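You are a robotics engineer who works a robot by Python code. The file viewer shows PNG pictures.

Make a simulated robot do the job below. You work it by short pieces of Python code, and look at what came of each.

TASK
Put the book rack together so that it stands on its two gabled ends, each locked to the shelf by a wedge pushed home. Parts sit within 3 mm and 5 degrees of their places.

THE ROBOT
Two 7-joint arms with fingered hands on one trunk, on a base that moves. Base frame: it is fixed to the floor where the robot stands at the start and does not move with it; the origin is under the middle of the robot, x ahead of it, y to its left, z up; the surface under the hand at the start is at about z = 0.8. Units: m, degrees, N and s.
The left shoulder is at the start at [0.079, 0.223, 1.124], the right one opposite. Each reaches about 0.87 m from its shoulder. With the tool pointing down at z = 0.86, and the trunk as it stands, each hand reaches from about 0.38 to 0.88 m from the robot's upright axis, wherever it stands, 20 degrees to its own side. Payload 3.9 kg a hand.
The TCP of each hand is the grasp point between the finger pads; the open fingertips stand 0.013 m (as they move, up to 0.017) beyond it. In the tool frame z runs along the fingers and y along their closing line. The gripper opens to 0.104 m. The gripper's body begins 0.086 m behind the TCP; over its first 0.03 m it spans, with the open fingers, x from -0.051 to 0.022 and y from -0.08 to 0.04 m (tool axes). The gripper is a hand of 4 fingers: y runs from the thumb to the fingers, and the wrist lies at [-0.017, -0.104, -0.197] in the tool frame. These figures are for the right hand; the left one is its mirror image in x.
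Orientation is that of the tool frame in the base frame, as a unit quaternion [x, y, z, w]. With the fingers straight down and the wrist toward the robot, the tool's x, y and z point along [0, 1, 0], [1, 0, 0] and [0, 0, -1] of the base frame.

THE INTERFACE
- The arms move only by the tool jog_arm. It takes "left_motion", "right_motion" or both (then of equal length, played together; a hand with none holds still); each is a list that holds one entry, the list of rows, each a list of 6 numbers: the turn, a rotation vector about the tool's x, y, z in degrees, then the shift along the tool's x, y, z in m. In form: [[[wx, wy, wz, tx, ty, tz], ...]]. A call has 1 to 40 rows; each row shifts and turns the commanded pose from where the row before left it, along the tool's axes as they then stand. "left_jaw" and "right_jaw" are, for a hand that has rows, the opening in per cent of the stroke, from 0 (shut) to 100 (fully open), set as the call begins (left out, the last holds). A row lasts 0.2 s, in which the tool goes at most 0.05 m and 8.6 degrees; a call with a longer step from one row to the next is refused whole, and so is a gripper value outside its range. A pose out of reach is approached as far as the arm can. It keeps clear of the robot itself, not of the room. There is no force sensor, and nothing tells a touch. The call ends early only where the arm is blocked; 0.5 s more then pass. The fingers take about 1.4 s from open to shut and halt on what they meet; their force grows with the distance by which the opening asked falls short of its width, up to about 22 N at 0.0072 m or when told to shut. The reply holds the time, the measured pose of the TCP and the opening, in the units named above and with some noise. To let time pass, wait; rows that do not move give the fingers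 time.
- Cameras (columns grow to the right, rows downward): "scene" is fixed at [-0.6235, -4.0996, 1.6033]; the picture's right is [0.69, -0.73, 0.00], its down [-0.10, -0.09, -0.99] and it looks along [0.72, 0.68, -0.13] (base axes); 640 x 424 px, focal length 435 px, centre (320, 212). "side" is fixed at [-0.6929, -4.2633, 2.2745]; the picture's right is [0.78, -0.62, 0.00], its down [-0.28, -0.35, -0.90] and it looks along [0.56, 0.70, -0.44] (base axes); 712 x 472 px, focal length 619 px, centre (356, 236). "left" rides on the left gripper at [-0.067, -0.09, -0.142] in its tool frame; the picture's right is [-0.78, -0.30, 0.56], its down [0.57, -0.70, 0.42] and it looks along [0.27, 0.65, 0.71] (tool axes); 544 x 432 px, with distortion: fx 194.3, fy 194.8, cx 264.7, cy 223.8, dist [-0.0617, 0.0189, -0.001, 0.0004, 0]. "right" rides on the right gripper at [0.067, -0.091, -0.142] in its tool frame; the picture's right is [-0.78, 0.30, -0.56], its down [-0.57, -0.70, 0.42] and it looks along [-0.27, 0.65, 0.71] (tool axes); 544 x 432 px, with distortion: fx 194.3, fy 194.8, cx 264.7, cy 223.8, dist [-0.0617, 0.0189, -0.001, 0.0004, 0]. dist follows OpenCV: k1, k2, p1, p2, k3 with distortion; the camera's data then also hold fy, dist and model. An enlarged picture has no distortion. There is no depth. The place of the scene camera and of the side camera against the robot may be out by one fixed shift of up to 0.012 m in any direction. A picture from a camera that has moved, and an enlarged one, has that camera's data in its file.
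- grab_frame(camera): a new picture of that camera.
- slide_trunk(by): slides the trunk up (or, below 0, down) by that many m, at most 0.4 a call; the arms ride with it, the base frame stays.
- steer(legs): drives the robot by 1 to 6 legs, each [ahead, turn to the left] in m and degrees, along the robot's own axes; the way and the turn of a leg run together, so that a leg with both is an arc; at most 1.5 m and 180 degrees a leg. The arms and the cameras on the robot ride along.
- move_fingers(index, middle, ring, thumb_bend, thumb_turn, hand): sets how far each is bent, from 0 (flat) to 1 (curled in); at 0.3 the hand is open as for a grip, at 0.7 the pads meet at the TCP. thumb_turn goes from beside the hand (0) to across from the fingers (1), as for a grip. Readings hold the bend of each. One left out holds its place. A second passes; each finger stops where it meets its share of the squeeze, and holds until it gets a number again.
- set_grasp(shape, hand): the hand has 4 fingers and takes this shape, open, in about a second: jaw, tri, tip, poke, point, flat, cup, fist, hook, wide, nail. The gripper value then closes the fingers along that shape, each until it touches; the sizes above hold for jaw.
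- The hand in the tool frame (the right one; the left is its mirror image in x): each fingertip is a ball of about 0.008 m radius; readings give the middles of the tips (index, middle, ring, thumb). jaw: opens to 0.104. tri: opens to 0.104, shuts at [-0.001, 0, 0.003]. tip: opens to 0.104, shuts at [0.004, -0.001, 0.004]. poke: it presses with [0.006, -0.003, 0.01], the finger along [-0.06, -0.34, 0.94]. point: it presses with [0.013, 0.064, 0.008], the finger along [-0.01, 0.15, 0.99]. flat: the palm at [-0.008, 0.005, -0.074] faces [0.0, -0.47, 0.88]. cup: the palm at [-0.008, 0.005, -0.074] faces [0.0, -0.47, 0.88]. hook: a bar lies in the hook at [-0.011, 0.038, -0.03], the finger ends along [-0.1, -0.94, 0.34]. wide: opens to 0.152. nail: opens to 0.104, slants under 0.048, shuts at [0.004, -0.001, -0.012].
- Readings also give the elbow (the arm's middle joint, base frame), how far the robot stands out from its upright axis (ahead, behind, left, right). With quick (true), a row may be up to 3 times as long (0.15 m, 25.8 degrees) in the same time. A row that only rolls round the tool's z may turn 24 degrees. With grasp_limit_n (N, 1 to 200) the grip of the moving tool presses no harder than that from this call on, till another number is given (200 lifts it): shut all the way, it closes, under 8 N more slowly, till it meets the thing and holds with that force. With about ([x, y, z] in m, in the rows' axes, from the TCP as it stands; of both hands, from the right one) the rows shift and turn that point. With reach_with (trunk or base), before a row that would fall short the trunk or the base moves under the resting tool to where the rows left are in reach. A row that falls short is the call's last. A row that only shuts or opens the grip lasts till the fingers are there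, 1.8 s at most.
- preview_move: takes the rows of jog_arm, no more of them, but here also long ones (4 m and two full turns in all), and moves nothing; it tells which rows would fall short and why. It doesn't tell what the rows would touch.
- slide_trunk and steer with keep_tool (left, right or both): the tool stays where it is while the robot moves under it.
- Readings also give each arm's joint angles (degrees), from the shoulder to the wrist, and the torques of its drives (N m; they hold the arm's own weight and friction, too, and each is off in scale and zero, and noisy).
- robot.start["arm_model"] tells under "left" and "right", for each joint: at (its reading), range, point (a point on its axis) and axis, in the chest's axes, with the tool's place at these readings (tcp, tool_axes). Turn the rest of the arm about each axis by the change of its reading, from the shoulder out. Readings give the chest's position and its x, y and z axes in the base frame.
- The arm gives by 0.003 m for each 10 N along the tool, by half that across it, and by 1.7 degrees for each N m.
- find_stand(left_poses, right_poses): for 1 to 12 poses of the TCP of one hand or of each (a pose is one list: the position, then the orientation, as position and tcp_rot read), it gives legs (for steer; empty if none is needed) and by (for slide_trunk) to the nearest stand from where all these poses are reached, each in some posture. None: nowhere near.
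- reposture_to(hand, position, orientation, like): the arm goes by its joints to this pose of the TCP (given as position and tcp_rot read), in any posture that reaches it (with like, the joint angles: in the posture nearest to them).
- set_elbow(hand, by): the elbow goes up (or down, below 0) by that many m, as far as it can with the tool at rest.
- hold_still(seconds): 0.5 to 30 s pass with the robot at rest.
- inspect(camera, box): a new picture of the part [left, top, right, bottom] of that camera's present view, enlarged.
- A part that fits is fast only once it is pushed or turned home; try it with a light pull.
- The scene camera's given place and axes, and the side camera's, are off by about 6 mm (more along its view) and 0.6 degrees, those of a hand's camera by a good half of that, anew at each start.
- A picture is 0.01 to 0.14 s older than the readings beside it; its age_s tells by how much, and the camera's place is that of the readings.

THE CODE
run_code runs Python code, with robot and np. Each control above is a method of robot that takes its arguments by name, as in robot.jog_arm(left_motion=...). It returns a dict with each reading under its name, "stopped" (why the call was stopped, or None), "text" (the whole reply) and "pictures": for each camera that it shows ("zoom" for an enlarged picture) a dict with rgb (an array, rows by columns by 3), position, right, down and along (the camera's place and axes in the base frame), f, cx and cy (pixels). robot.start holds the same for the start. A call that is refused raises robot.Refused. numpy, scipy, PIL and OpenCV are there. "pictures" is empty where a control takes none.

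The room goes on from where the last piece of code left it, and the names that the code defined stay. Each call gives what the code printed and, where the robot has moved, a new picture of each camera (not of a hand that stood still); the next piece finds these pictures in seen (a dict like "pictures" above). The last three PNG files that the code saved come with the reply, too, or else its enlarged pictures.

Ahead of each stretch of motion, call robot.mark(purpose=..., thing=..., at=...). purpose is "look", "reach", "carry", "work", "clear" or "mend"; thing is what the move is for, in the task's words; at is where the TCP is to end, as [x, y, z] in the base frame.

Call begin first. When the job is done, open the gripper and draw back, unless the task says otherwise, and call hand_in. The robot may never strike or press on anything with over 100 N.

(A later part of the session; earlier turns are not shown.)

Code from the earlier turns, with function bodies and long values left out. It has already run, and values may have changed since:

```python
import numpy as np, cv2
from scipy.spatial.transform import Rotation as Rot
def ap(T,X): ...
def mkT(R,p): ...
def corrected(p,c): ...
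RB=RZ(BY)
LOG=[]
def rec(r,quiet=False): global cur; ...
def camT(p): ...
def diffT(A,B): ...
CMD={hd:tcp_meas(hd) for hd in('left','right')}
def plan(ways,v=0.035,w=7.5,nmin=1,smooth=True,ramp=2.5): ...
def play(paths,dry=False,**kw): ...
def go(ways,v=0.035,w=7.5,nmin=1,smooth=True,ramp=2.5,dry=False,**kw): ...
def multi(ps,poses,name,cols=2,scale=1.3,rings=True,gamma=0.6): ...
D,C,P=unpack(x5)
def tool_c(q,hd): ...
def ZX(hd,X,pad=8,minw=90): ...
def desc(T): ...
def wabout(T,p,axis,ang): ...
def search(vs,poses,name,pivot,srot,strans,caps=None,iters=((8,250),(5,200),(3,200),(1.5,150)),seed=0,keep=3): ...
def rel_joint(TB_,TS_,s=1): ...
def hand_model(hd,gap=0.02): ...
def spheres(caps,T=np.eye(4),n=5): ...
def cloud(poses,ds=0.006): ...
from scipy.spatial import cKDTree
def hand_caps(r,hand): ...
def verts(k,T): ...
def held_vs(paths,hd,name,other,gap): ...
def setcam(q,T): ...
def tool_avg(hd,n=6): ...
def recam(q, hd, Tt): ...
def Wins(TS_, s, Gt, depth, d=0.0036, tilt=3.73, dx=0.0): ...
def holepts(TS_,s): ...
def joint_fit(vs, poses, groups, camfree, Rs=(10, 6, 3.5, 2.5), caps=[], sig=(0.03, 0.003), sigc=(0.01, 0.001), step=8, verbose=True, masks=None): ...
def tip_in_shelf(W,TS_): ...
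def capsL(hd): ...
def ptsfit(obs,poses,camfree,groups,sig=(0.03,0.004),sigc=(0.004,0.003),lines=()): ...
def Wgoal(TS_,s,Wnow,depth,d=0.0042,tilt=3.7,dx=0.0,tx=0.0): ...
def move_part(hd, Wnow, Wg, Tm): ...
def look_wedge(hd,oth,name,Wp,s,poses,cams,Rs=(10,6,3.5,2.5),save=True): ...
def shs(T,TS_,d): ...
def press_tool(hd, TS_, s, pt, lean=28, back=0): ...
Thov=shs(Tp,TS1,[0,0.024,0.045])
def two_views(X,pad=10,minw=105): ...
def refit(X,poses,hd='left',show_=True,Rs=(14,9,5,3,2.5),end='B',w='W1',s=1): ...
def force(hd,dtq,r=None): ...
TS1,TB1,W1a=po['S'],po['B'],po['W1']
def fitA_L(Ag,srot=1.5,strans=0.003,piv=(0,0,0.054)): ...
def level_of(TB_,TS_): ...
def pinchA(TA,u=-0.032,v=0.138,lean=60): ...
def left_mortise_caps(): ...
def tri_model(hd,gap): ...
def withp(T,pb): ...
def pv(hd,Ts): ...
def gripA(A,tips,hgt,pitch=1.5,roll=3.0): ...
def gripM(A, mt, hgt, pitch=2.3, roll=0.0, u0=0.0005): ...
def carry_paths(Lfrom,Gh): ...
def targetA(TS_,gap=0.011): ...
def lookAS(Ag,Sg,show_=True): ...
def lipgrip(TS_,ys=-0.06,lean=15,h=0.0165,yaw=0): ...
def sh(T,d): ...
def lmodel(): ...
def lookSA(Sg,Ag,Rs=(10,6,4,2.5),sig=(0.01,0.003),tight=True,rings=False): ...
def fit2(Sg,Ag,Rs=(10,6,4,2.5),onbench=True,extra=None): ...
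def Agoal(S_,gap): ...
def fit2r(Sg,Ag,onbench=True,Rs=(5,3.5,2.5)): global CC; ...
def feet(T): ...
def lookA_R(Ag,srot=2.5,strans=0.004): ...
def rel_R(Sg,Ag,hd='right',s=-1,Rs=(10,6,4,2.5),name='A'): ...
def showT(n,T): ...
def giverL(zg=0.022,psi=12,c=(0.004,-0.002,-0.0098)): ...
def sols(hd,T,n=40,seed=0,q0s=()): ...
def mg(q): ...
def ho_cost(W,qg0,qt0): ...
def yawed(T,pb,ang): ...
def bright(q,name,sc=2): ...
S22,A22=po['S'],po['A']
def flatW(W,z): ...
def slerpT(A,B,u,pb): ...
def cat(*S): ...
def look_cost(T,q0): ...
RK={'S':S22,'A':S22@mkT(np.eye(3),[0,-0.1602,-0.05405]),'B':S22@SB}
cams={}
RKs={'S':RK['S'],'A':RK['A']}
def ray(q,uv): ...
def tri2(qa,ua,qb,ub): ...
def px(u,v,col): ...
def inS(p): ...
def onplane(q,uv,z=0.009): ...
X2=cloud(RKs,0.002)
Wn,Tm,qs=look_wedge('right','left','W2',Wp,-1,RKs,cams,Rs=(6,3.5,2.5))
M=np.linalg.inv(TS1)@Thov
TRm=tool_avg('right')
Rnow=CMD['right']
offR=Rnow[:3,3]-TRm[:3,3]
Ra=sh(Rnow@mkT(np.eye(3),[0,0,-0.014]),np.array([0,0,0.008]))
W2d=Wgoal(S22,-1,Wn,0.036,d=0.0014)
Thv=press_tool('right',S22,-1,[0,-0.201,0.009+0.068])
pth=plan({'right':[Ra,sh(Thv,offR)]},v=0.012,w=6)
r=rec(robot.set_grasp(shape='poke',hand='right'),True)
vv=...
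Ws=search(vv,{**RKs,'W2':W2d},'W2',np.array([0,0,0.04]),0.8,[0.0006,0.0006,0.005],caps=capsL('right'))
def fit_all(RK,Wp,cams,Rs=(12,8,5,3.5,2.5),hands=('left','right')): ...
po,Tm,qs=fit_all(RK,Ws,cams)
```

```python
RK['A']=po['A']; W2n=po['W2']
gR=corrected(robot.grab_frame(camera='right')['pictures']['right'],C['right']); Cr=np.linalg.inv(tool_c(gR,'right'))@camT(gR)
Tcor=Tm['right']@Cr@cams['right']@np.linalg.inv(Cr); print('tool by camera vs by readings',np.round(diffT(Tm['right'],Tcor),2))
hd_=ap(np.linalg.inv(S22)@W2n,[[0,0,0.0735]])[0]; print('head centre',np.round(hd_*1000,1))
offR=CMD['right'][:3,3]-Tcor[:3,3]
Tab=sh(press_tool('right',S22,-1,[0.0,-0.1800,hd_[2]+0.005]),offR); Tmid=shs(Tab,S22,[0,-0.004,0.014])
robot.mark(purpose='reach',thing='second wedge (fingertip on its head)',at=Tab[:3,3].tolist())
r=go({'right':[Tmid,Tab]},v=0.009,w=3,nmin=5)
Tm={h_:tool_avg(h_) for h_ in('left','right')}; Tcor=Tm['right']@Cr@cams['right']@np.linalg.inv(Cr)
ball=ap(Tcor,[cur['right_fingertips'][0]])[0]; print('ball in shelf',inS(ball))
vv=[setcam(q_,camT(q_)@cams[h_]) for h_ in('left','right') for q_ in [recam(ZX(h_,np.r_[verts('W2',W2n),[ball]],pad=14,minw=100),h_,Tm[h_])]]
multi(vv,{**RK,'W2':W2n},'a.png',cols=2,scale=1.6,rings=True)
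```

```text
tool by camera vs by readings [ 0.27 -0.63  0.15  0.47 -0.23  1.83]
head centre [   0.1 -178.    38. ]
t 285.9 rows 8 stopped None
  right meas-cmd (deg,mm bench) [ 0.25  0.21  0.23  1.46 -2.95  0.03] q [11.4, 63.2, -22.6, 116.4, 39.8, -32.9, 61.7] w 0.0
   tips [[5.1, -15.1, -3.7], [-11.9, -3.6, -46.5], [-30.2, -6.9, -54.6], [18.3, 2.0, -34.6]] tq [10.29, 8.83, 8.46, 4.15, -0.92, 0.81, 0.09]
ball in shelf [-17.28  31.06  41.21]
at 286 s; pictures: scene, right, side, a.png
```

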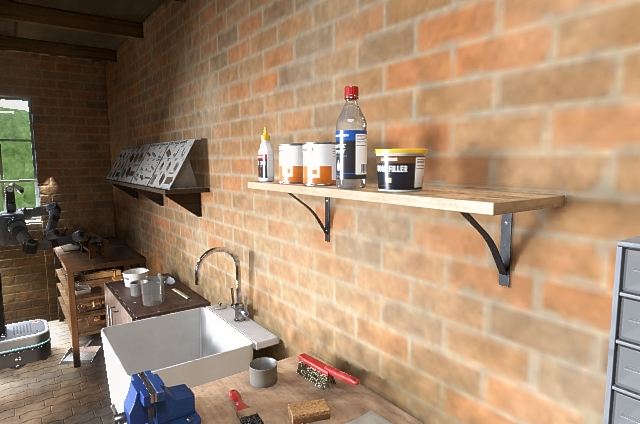

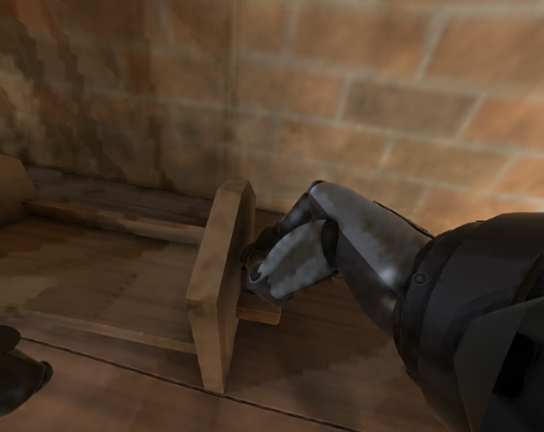

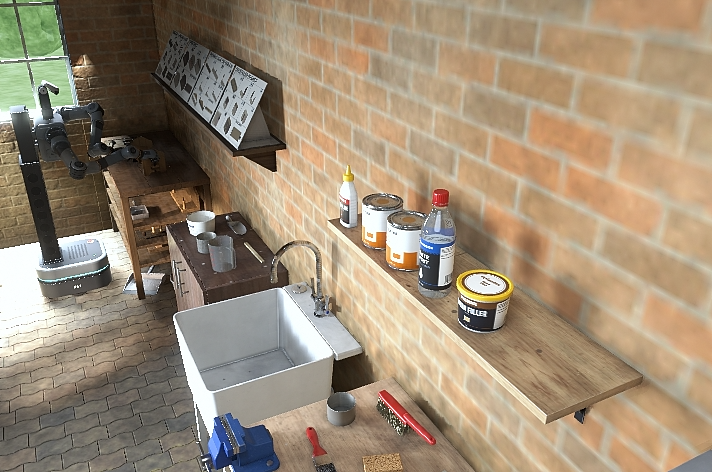

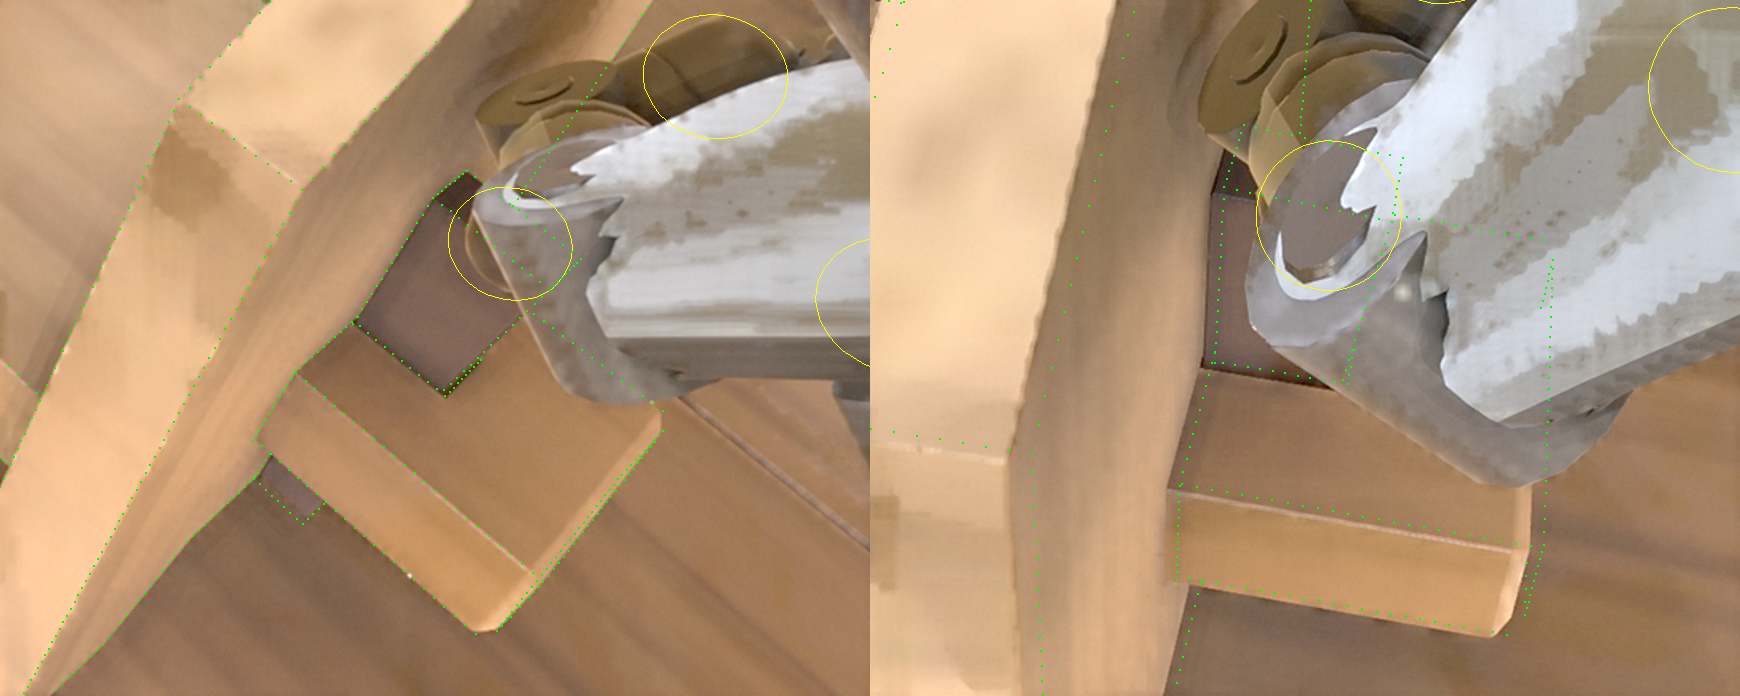

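```python
for i in(45,46,47,48,49): l=LOG[i]; print(i,l['clock'],np.round(np.array(l['left_fingertips'])*1000,1).tolist(),l['left_bend'])
for i in(-3,-2,-1): l=LOG[i]; print(i,l['clock'],np.round(np.array(l['right_fingertips'])*1000,1).tolist(),l['right_bend'])
print(cur['text'][:1500])
XH=ap(Tcor,[[0.01,0.03,-0.07],[0,-0.03,0.01],[0.02,-0.05,-0.05],[-0.03,0.03,0]])
vv=[ZX(h_,XH,pad=16,minw=120) for h_ in('left','right')]; multi(vv,None,'a.png',cols=2,scale=1.6,rings=False)
```

```text
45 136.8 [[-8.7, 21.8, 3.8], [10.3, 22.5, 3.6], [29.8, -6.5, -54.2], [0.2, -22.4, 3.3]] [0.59, 0.59, 0.95, 0.6, 1.0]
46 138.4 [[-7.0, -2.1, 1.5], [11.5, -2.7, -43.2], [30.0, -7.3, -47.5], [-16.6, 2.0, -33.3]] [0.71, 0.91, 0.91, 1.0, 0.85]
47 140.0 [[-7.6, 0.2, 2.7], [11.0, -2.9, -46.3], [30.6, -6.8, -54.0], [-7.1, -3.3, -38.6]] [0.71, 0.93, 0.95, 1.0, 1.0]
48 142.8 [[-7.6, 0.2, 2.7], [11.0, -2.9, -46.3], [30.6, -6.8, -54.0], [-7.1, -3.3, -38.6]] [0.71, 0.93, 0.95, 1.0, 1.0]
49 144.2 [[-7.6, 0.2, 2.7], [11.0, -2.9, -46.3], [30.6, -6.8, -54.0], [-6.8, -4.2, -40.4]] [0.71, 0.93, 0.95, 1.0, 1.0]
-3 282.2 [[8.2, 22.2, 4.2], [-10.9, 21.5, 4.0], [-29.8, -7.7, -54.9], [0.1, -23.7, 3.2]] [0.59, 0.59, 0.95, 0.59, 1.0]
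-2 283.8 [[5.5, -8.1, -0.2], [-11.2, -3.1, -40.2], [-30.1, -6.3, -50.0], [17.5, 2.4, -34.9]] [0.74, 0.9, 0.93, 1.0, 0.84]
-1 285.9 [[5.1, -15.1, -3.7], [-11.9, -3.6, -46.5], [-30.2, -6.9, -54.6], [18.3, 2.0, -34.6]] [0.76, 0.93, 0.95, 1.0, 0.84]
clock: 285.9
left_position: [0.5564, -0.2711, 0.924]
left_tcp_rot: [0.252, 0.876, -0.074, 0.404]
left_gripper_width: 0.0318
left_shape: nail
left_bend: [0.7, 0.93, 0.95, 0.5, 1.0]
left_fingertips: [[-0.0086, 0.0234, -0.0108], [0.0103, -0.0026, -0.0464], [0.0298, -0.0067, -0.0534], [0.0007, -0.0254, -0.0137]]
left_joint angles: [111.3, -1.9, -102.5, 94.8, 66.7, -104.1, -154.8]
left_joint torques: [12.95, 9.06, 4.73, -1.28, -1.07, -0.63, 0.02]
left_elbow: [0.4562, 0.0068, 1.2028]
right_position: [0.6776, -0.3428, 0.9014]
right_tcp_rot: [0.736, 0.598, 0.312, -0.055]
right_gripper_width: 0.0
right_shape: poke
right_bend: [0.76, 0.93, 0.95, 1.0, 0.84]
right_fingertips: [[0.0051, -0.0151, -0.0037], [-0.0119, -0.0036, -0.0465], [-0.0302, -0.0069, -0.0546], [0.0183, 0.002, -0.0346]]
right_joint angles: [11.4, 63.2, -22.6, 116.4, 39.8, -32.9, 61.7]
right_joint torques: [10.29, 8.83, 8.46, 4.15, -0.92, 0.81, 0.09]
right_elbow: [0.1607, -0.4905, 0.9946]
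right joints allow a turn about the tool's z of: [30.0, -20.0]
trunk travel left (down, up): [-0.578, 0.362]
robot x, y, heading: [0.1111, -0.0017, -10.9]
stands out: [0.657, 0.235, 0.3, 0.553]
chest position: [0.1102, 0.0009, 1.1249]
chest axes: [[0.9821, -0.1884, -0.0001], [0.1884, 0.9821, 0.0002], [0.0001, -0.0002, 1.0]]
at 286 s; pictures: a.png
```

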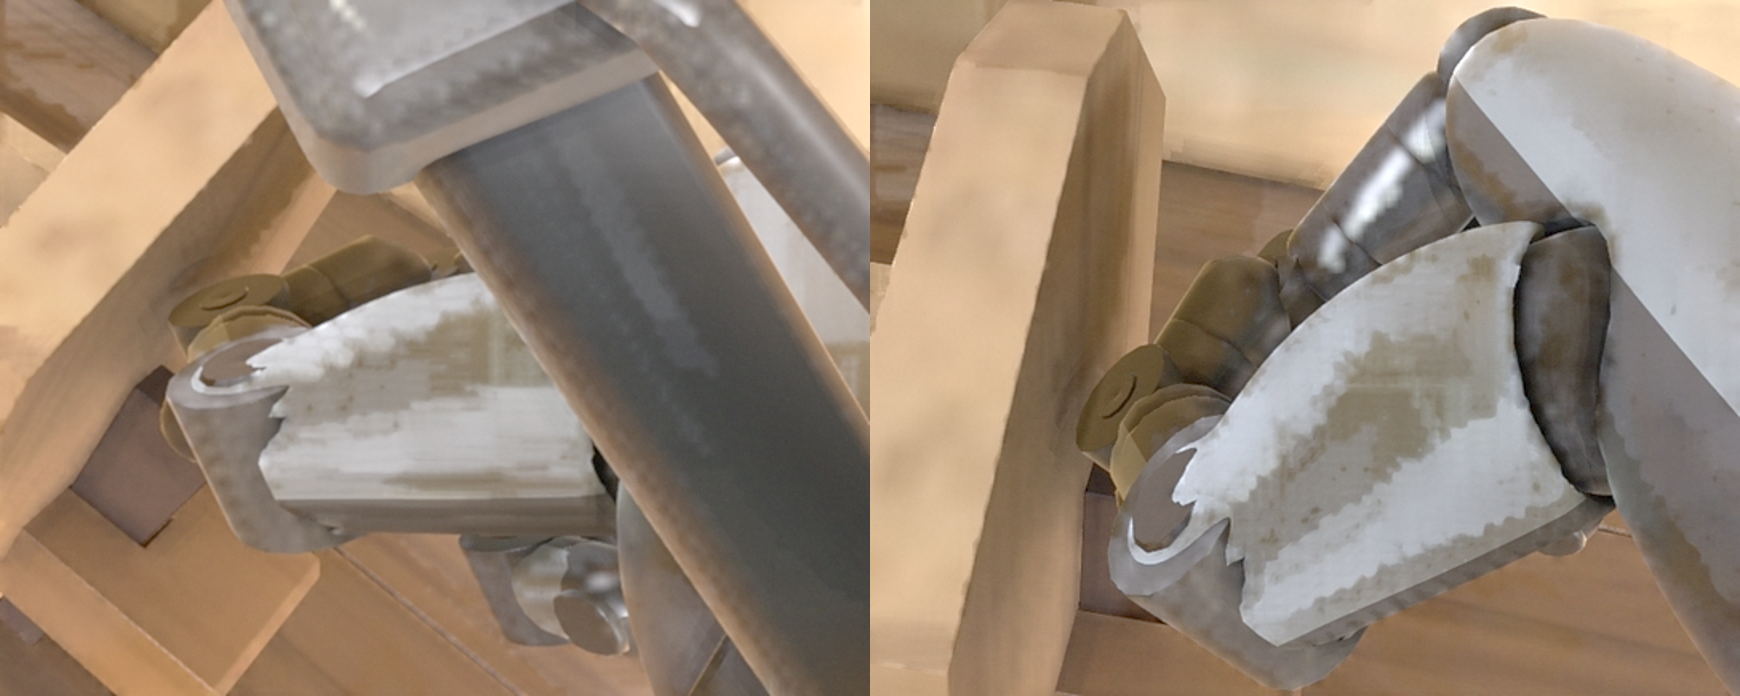

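```python
robot.mark(purpose='mend',thing='pressing finger (free it from the thumb)',at=CMD['right'][:3,3].tolist())
r=rec(robot.move_fingers(hand='right',index=0.71,thumb_bend=0.55,thumb_turn=1.0),True)
print(r['clock'],np.round(np.array(r['right_fingertips'])*1000,1).tolist(),r['right_bend'],r['right_joint torques'])
def look_press():
    global Tm,Tcor,po,qs
    po,Tm,qs=fit_all(RK,W2n,cams,Rs=(10,7,5,3.5,2.5)); Tcor=Tm['right']@Cr@cams['right']@np.linalg.inv(Cr)
    print('tips in shelf',[inS(p).tolist() for p in ap(Tcor,np.array(cur['right_fingertips'])[[0,3]])]); multi([qs[1],qs[3]],po,'a.png',cols=2,scale=1.6,rings=True)
look_press()
```

```text
287.2 [[5.5, -3.9, -0.6], [-11.9, -3.6, -46.5], [-30.2, -6.9, -54.6], [15.1, -6.1, -14.4]] [0.74, 0.93, 0.95, 0.59, 0.9] [10.86, 9.17, 8.63, 4.25, -0.84, 0.81, 0.03]
  view 0 S n 151 inl 125;  view 0 A n 123 inl 114;  view 0 W2 n 14 inl 11;  view 1 S n 74 inl 59;  view 1 A n 107 inl 105;  view 1 W2 n 26 inl 25;  view 2 S n 136 inl 121;  view 2 A n 120 inl 110;  view 2 W2 n 6 inl 4;  view 3 S n 65 inl 63;  view 3 A n 49 inl 47;  view 3 W2 n 19 inl 12;
[[ 0.12 -0.1   0.06  0.3  -0.07 -0.03]
 [ 0.54  0.15 -0.01  0.21 -0.7   1.12]
 [ 0.08 -0.05  0.02  0.63  0.63  0.25]
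 [ 0.03 -0.12  0.04  0.57  0.38  0.53]]
tenon tip in end frame (mm) [ -1.03 -51.92  53.46] shoulder [-0.71 10.07 54.87] rel yaw/tilt/roll [-0.29  1.31  0.74]
tip centre (shelf mm) x -0.92  y-shoulder 25.32  above top -42.74 | axis [-1.  -2.8] twist -0.4
tips in shelf [[-4.22, 32.94, 41.84], [-11.27, 31.53, 57.19]]
at 287 s; pictures: scene, side, a.png
```

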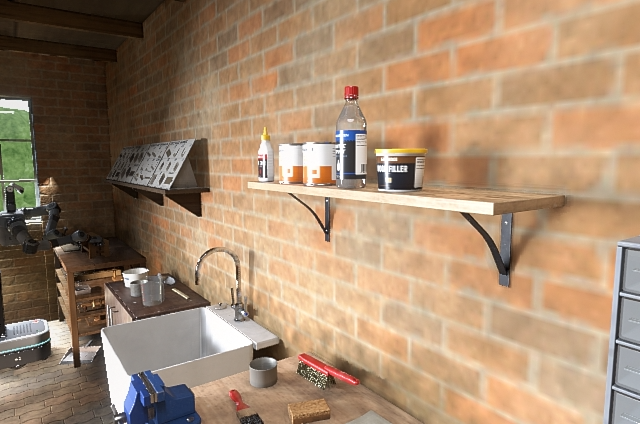

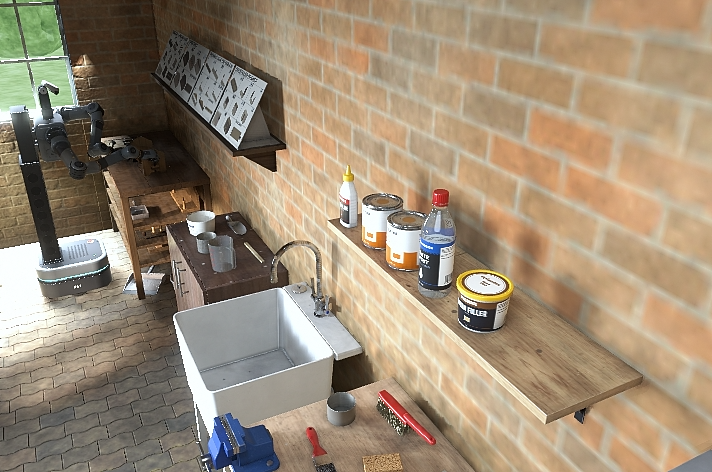

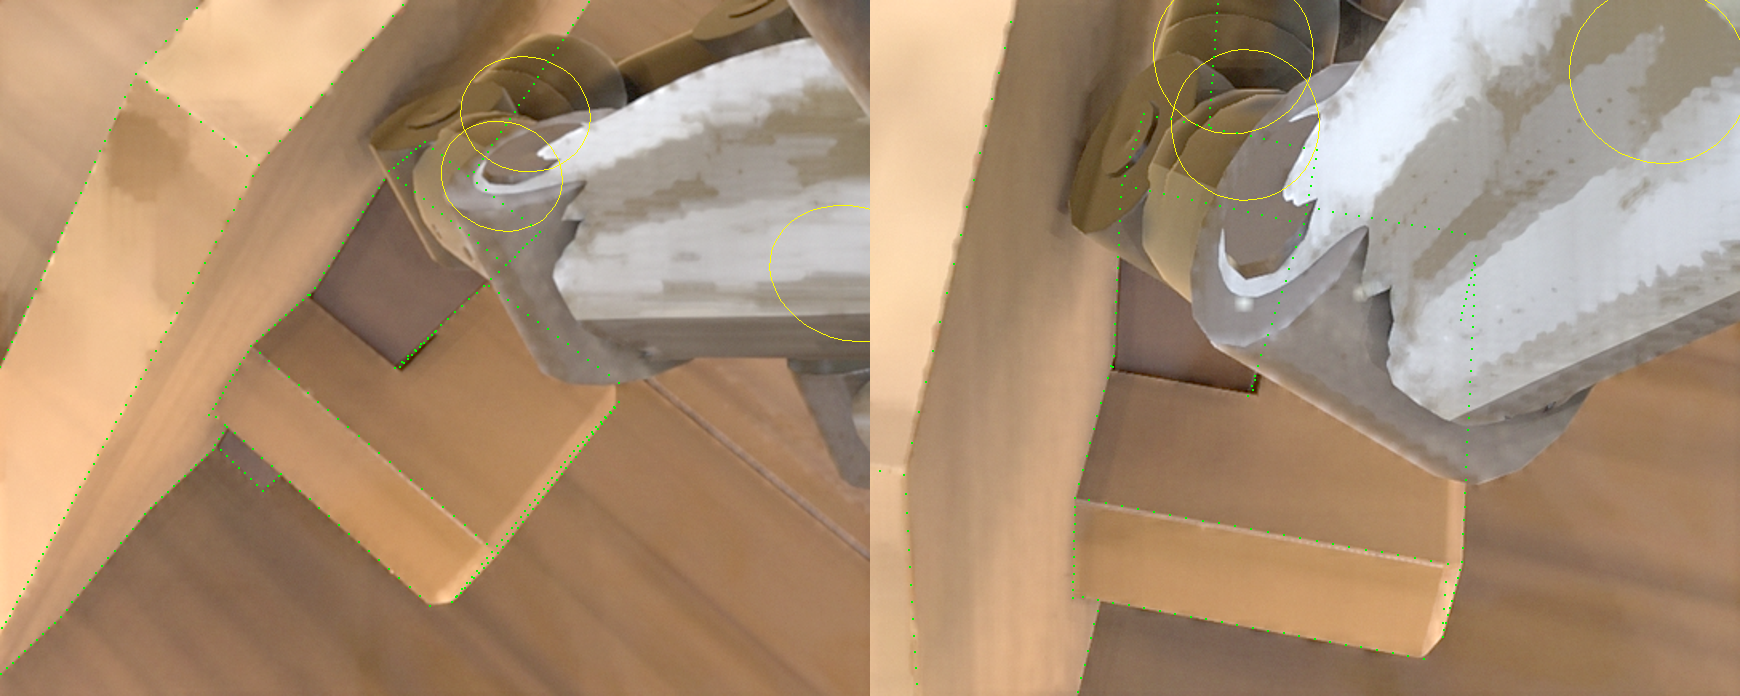

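```python
g=robot.grab_frame(camera='left'); print([k for k in g.keys()]); print(g['text'][:1200])
```

```text
['stopped', 'text', 'taken', 'pictures']
taken
at 287 s; pictures: none, as the robot has not moved
```

```python
r=rec(robot.move_fingers(hand='right',index=0.69,thumb_bend=0.48,thumb_turn=1.0),True)
print(r['clock'],np.round(np.array(r['right_fingertips'])*1000,1).tolist(),r['right_bend'],r['right_joint torques'])
look_press()
```

```text
288.2 [[8.8, 9.6, 3.8], [-11.9, -3.6, -46.5], [-30.2, -6.9, -54.6], [-0.1, -37.3, 1.5]] [0.69, 0.93, 0.95, 0.57, 1.0] [10.59, 9.0, 8.55, 4.51, -0.91, 0.86, 0.02]
  view 0 S n 139 inl 116;  view 0 A n 119 inl 113;  view 0 W2 n 7 inl 7;  view 1 S n 49 inl 41;  view 1 A n 100 inl 96;  view 1 W2 n 14 inl 13;  view 2 S n 125 inl 113;  view 2 A n 115 inl 113;  view 2 W2 n 7 inl 7;  view 3 S n 28 inl 28;  view 3 A n 40 inl 39;  view 3 W2 n 22 inl 21;
[[-0.11 -0.13 -0.13  0.08 -0.3   0.22]
 [ 0.22 -0.14  0.13  0.14  1.22 -0.88]
 [-0.07  0.19 -0.02 -0.77 -0.18  0.46]
 [ 0.05  0.14 -0.06 -0.45  0.12 -0.23]]
tenon tip in end frame (mm) [ -0.78 -51.99  53.31] shoulder [-0.51  9.99 54.81] rel yaw/tilt/roll [-0.25  1.38  0.55]
tip centre (shelf mm) x 2.32  y-shoulder 24.85  above top -46.57 | axis [-0.  -2.5] twist 0.1
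tips in shelf [[9.7, 29.9, 44.68], [-34.95, 31.35, 27.7]]
at 288 s; pictures: scene, right, side, a.png
```

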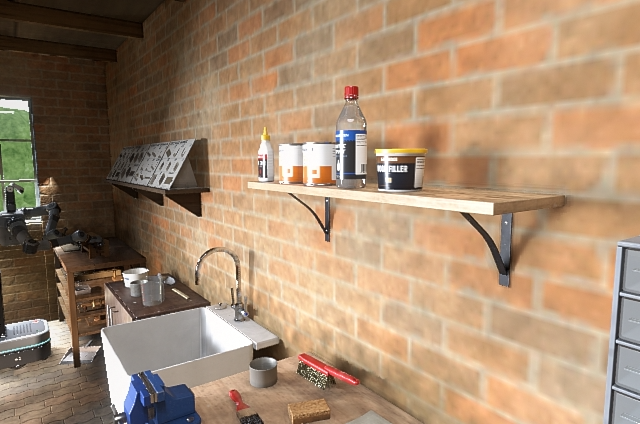

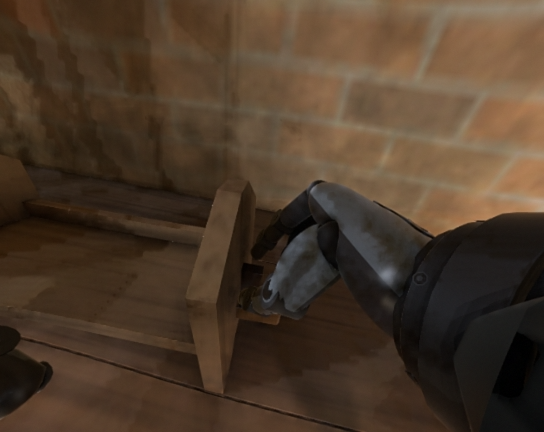

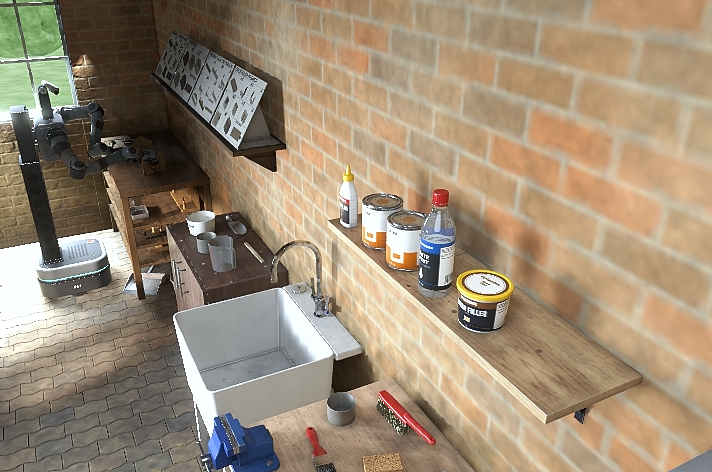

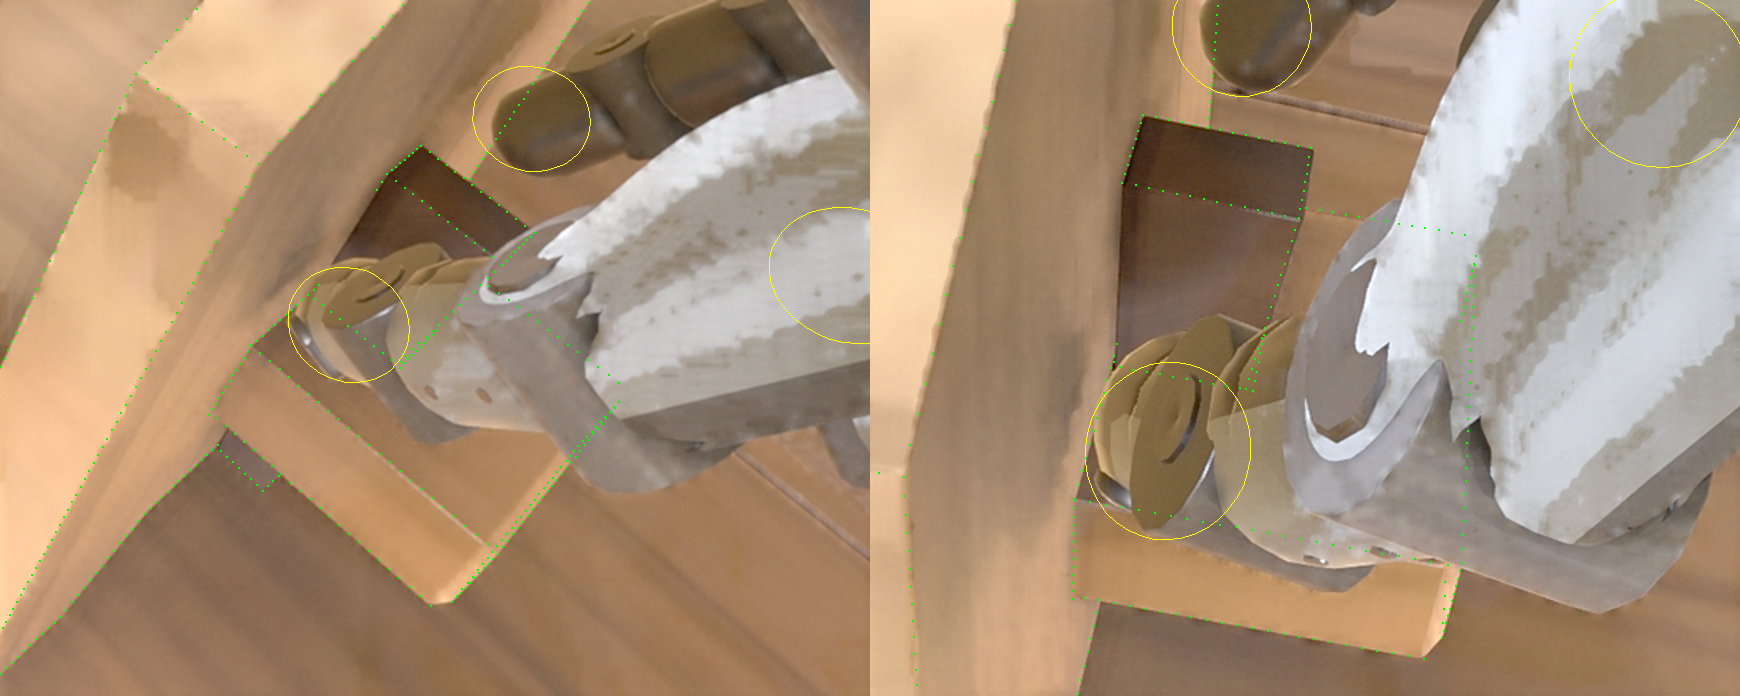

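```python
def press_tool2(TS_,s,pt,tip,lean=28):
    tip=np.array(tip,float); f=tip-np.array([0.012,0.028,-0.074]); f/=np.linalg.norm(f)
    fs=np.array([0,-s*np.sin(np.radians(lean)),-np.cos(np.radians(lean))])
    def fr(z,yh): y=yh-z*(yh@z); y/=np.linalg.norm(y); return np.c_[np.cross(y,z),y,z]
    R=fr(fs,np.array([1.,0,0]))@fr(f,np.array([0,1.,0])).T
    return TS_@mkT(R,np.array(pt)+[0,0,0.008]-R@tip)
tipI=cur['right_fingertips'][0]; zh=0.009+0.029
def Tpress(z,y=-0.1795,x=0.0): return sh(press_tool2(S22,-1,[x,y,z],tipI),offR)
offR=CMD['right'][:3,3]-Tcor[:3,3]; print(np.round(RB.T@offR*1000,1),np.round(diffT(CMD['right'],Tpress(zh+0.003)),1))
m=tri_model('right',0.02); m[4:7]=[(np.array(a),np.array(b),r_) for a,b,r_ in[((-0.01,0.028,-0.074),(-0.011,0.034,-0.03),0.011),((-0.011,0.034,-0.03),(-0.011,0.005,-0.026),0.011),((-0.011,0.005,-0.026),(-0.012,-0.004,-0.046),0.009)]]
m[12:15]=hand_model('right',0.058)[12:15]
for z in(zh+0.003,zh-0.006):
    H=spheres(m,press_tool2(S22,-1,[0,-0.1795,z],tipI)); d=cKDTree(cloud({'S':S22,'A':RK['A']},0.002)).query(H[0])[0]-H[1]; print(z,np.round([d[5*i:5*i+5].min()*1000 for i in range(len(m))],0))
robot.mark(purpose='reach',thing='second wedge (fingertip on its head)',at=Tpress(zh+0.002)[:3,3].tolist())
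r=go({'right':[Tpress(zh+0.0025)]},v=0.005,w=2.5,nmin=4); tqR0=np.array(cur['right_joint torques'])
look_press()
```

```text
[-3.1  4.8 -1.8] [-1.6  5.9  2.7 -9.8 -0.7 -3.3]
0.041 [ 22.  12.   5.  38.  38.  33.  35.  57.  47.  38.  40.  76.  22.  12.   4.  76. 110. 113. 107.]
0.032 [ 22.  12.   5.  38.  38.  33.  35.  57.  39.  30.  32.  75.  21.  11.   3.  72. 105. 106. 100.]
t 289.9 rows 6 stopped None
  right meas-cmd (deg,mm bench) [ 0.17 -0.26  0.14  2.37 -2.07  1.04] q [15.1, 68.4, -25.1, 117.0, 50.3, -35.9, 57.9] w 0.0323
   tips [[8.8, 9.6, 3.8], [-11.9, -3.6, -46.5], [-30.2, -6.9, -54.6], [-0.1, -37.3, 1.5]] tq [9.51, 9.6, 8.05, 3.14, -0.76, 0.73, 0.08]
  view 0 S n 131 inl 111;  view 0 A n 131 inl 122;  view 0 W2 n 7 inl 7;  view 1 S n 42 inl 32;  view 1 A n 100 inl 96;  view 1 W2 n 12 inl 11;  view 2 S n 120 inl 103;  view 2 A n 118 inl 118;  view 2 W2 n 7 inl 7;  view 3 S n 3 inl 0;  view 3 A n 37 inl 35;  view 3 W2 n 20 inl 20;
[[ 0.03 -0.13  0.02  0.29 -0.15 -0.07]
 [ 0.62  0.08  0.03  0.06  1.07 -0.25]
 [ 0.07  0.04 -0.04  0.08  0.67  0.4 ]
 [ 0.09 -0.03 -0.04  0.25  0.38  0.14]]
tenon tip in end frame (mm) [ -1.16 -52.21  53.86] shoulder [-0.67  9.77 55.2 ] rel yaw/tilt/roll [-0.45  1.24  0.31]
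tip centre (shelf mm) x 0.31  y-shoulder 25.14  above top -45.54 | axis [-0.8 -2.4] twist -0.2
tips in shelf [[1.2, 28.5, 39.42], [-44.75, 32.55, 26.89]]
at 290 s; pictures: scene, right, side, a.png
```

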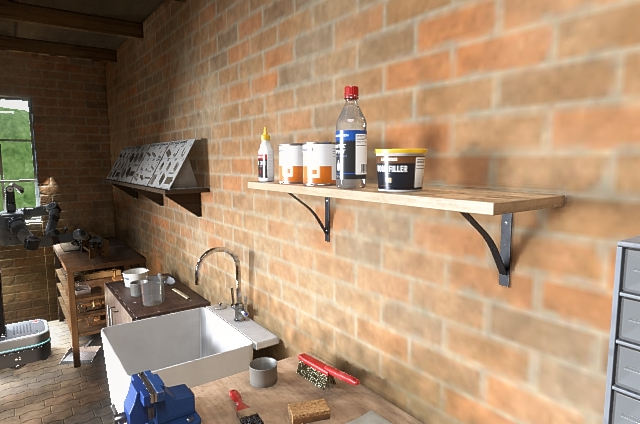

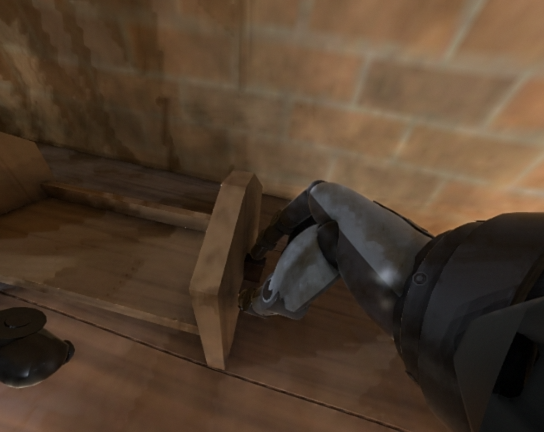

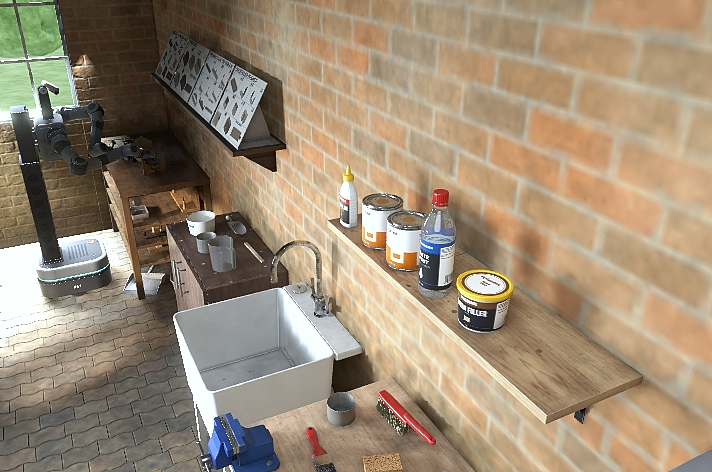

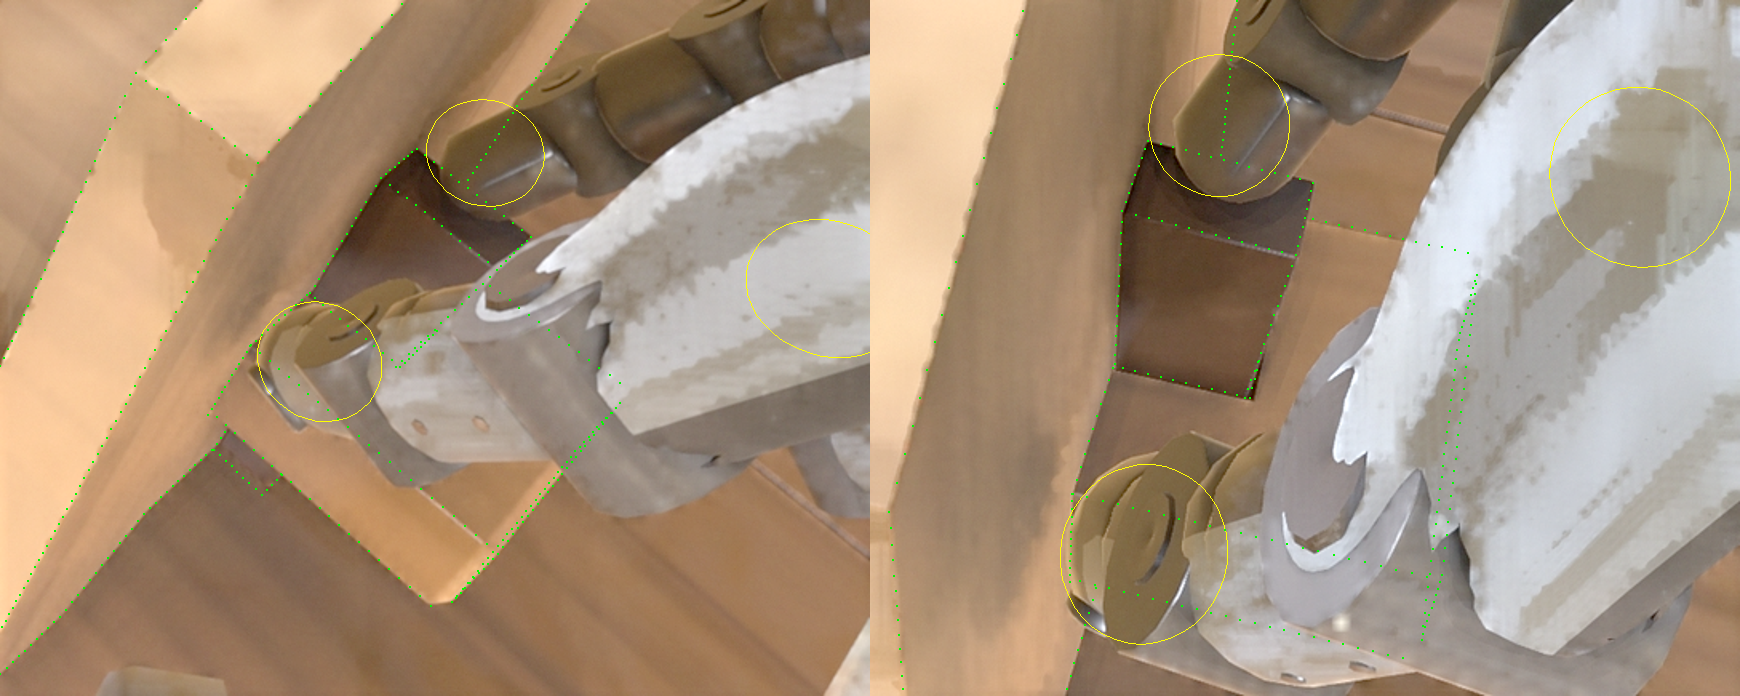

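```python
T1=shs(CMD['right'],S22,[-0.0005,0,-0.014])
robot.mark(purpose='work',thing='second wedge (push home)',at=T1[:3,3].tolist())
r=go({'right':[T1]},v=0.003,nmin=5); print('F',force('right',np.array(cur['right_joint torques'])-tqR0))
W2n=Wgoal(S22,-1,W2n,0.048,d=0.0004); RK['A']=S22@mkT(np.eye(3),[0,-0.1594,-0.05405])
look_press()
```

```text
t 292.0 rows 8 stopped None
  right meas-cmd (deg,mm bench) [ 0.01 -0.68 -0.05  3.26 -3.57  7.4 ] q [14.7, 67.5, -25.5, 116.2, 49.1, -35.1, 57.5] w 0.033
   tips [[8.0, 10.2, 3.8], [-11.9, -3.6, -46.5], [-30.2, -6.9, -54.6], [-0.1, -37.3, 1.5]] tq [5.94, 7.95, 3.58, 3.13, 0.02, -0.57, -0.18]
F [-1.4  2.7 -7.7]
  view 0 S n 120 inl 104;  view 0 A n 126 inl 119;  view 0 W2 n 3 inl 3;  view 1 S n 23 inl 17;  view 1 A n 113 inl 107;  view 1 W2 n 6 inl 5;  view 2 S n 123 inl 104;  view 2 A n 119 inl 111;  view 2 B n 1 inl 0;  view 2 W2 n 1 inl 1;  view 3 S n 6 inl 0;  view 3 A n 43 inl 42;  view 3 W2 n 4 inl 3;
[[-0.01 -0.23 -0.09  0.24 -0.2   0.17]
 [ 0.37  0.1  -0.21  0.    0.95 -0.83]
 [ 0.06  0.18 -0.05 -0.68  0.63  0.61]
 [ 0.11  0.11  0.02 -0.3   0.68  0.02]]
tenon tip in end frame (mm) [ -1.17 -52.44  54.58] shoulder [-0.62  9.56 54.06] rel yaw/tilt/roll [-0.51 -0.48  0.56]
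tip centre (shelf mm) x 2.05  y-shoulder 23.33  above top -49.79 | axis [-1.8 -3.6] twist -0.0
tips in shelf [[2.05, 29.03, 31.9], [-44.4, 32.41, 19.31]]
at 292 s; pictures: scene, right, side, a.png
```

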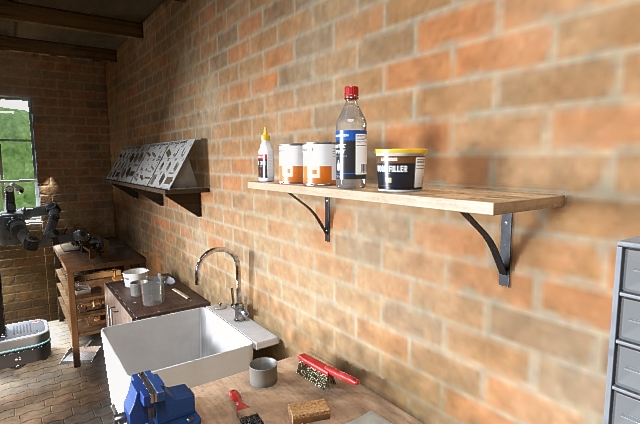

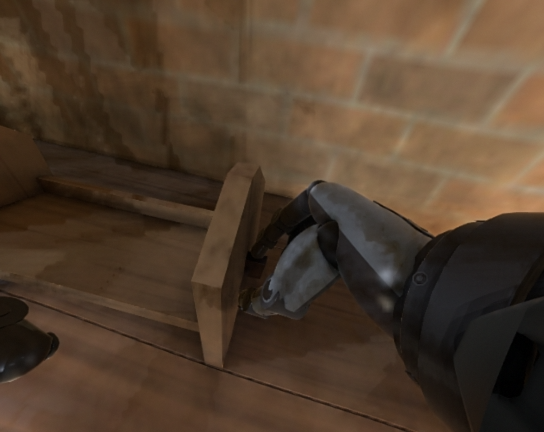

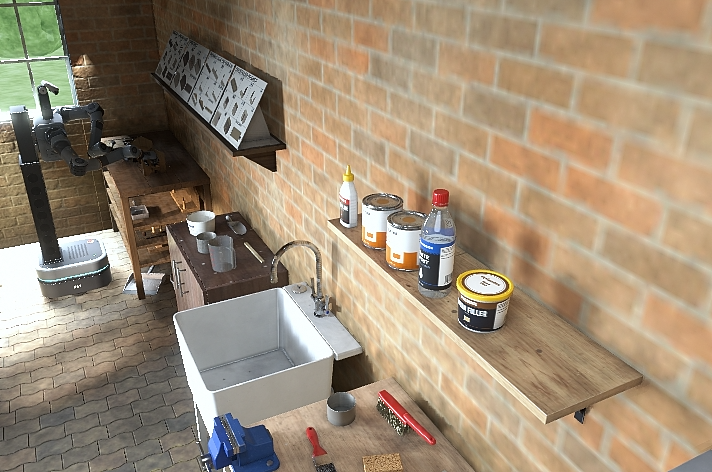

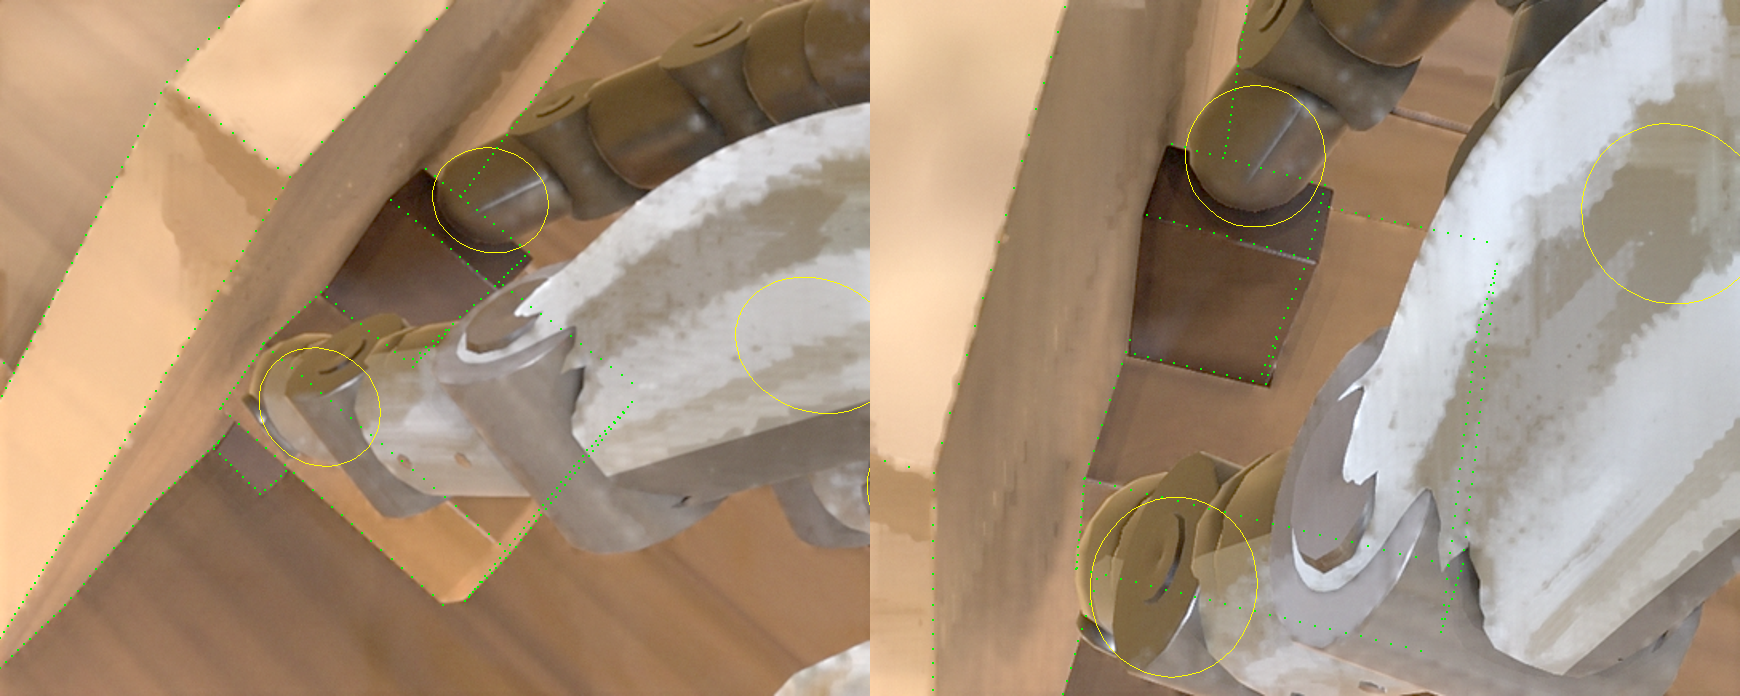

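```python
T1=shs(CMD['right'],S22,[-0.0015,0.0,-0.011])
r=go({'right':[T1]},v=0.003,nmin=5); print('F',force('right',np.array(cur['right_joint torques'])-tqR0))
W2n=Wgoal(S22,-1,W2n,0.050,d=0.0004)
look_press()
```

```text
t 293.9 rows 7 stopped None
  right meas-cmd (deg,mm bench) [ 0.34 -1.54 -0.08  3.09 -3.8  17.45] q [13.7, 66.9, -25.2, 116.1, 47.7, -33.9, 57.7] w 0.0335
   tips [[8.1, 10.7, 3.8], [-11.9, -3.6, -46.5], [-30.2, -6.9, -54.6], [-0.1, -37.3, 1.5]] tq [-0.71, 6.73, -3.83, 1.33, 0.91, -2.91, -0.61]
F [ -2.4   4.5 -21.3]
  view 0 S n 118 inl 103;  view 0 A n 121 inl 114;  view 0 W2 n 6 inl 6;  view 1 S n 16 inl 13;  view 1 A n 113 inl 107;  view 1 W2 n 10 inl 9;  view 2 S n 124 inl 118;  view 2 A n 121 inl 105;  view 2 B n 1 inl 0;  view 2 W2 n 5 inl 5;  view 3 S n 8 inl 2;  view 3 A n 44 inl 40;  view 3 W2 n 13 inl 12;
[[-0.14 -0.17 -0.19 -0.17 -0.35  0.57]
 [ 0.34  0.33 -0.04 -0.68  0.12  0.3 ]
 [-0.11  0.24 -0.02 -1.19 -0.49  0.27]
 [-0.01  0.25 -0.01 -0.82 -0.01 -0.41]]
tenon tip in end frame (mm) [ -0.52 -52.32  53.6 ] shoulder [-0.26  9.68 53.33] rel yaw/tilt/roll [-0.25 -0.25  0.57]
tip centre (shelf mm) x 1.66  y-shoulder 23.40  above top -49.86 | axis [-1.3 -4.2] twist 0.0
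tips in shelf [[1.41, 28.9, 32.33], [-45.33, 32.07, 18.84]]
at 294 s; pictures: scene, side, a.png
```

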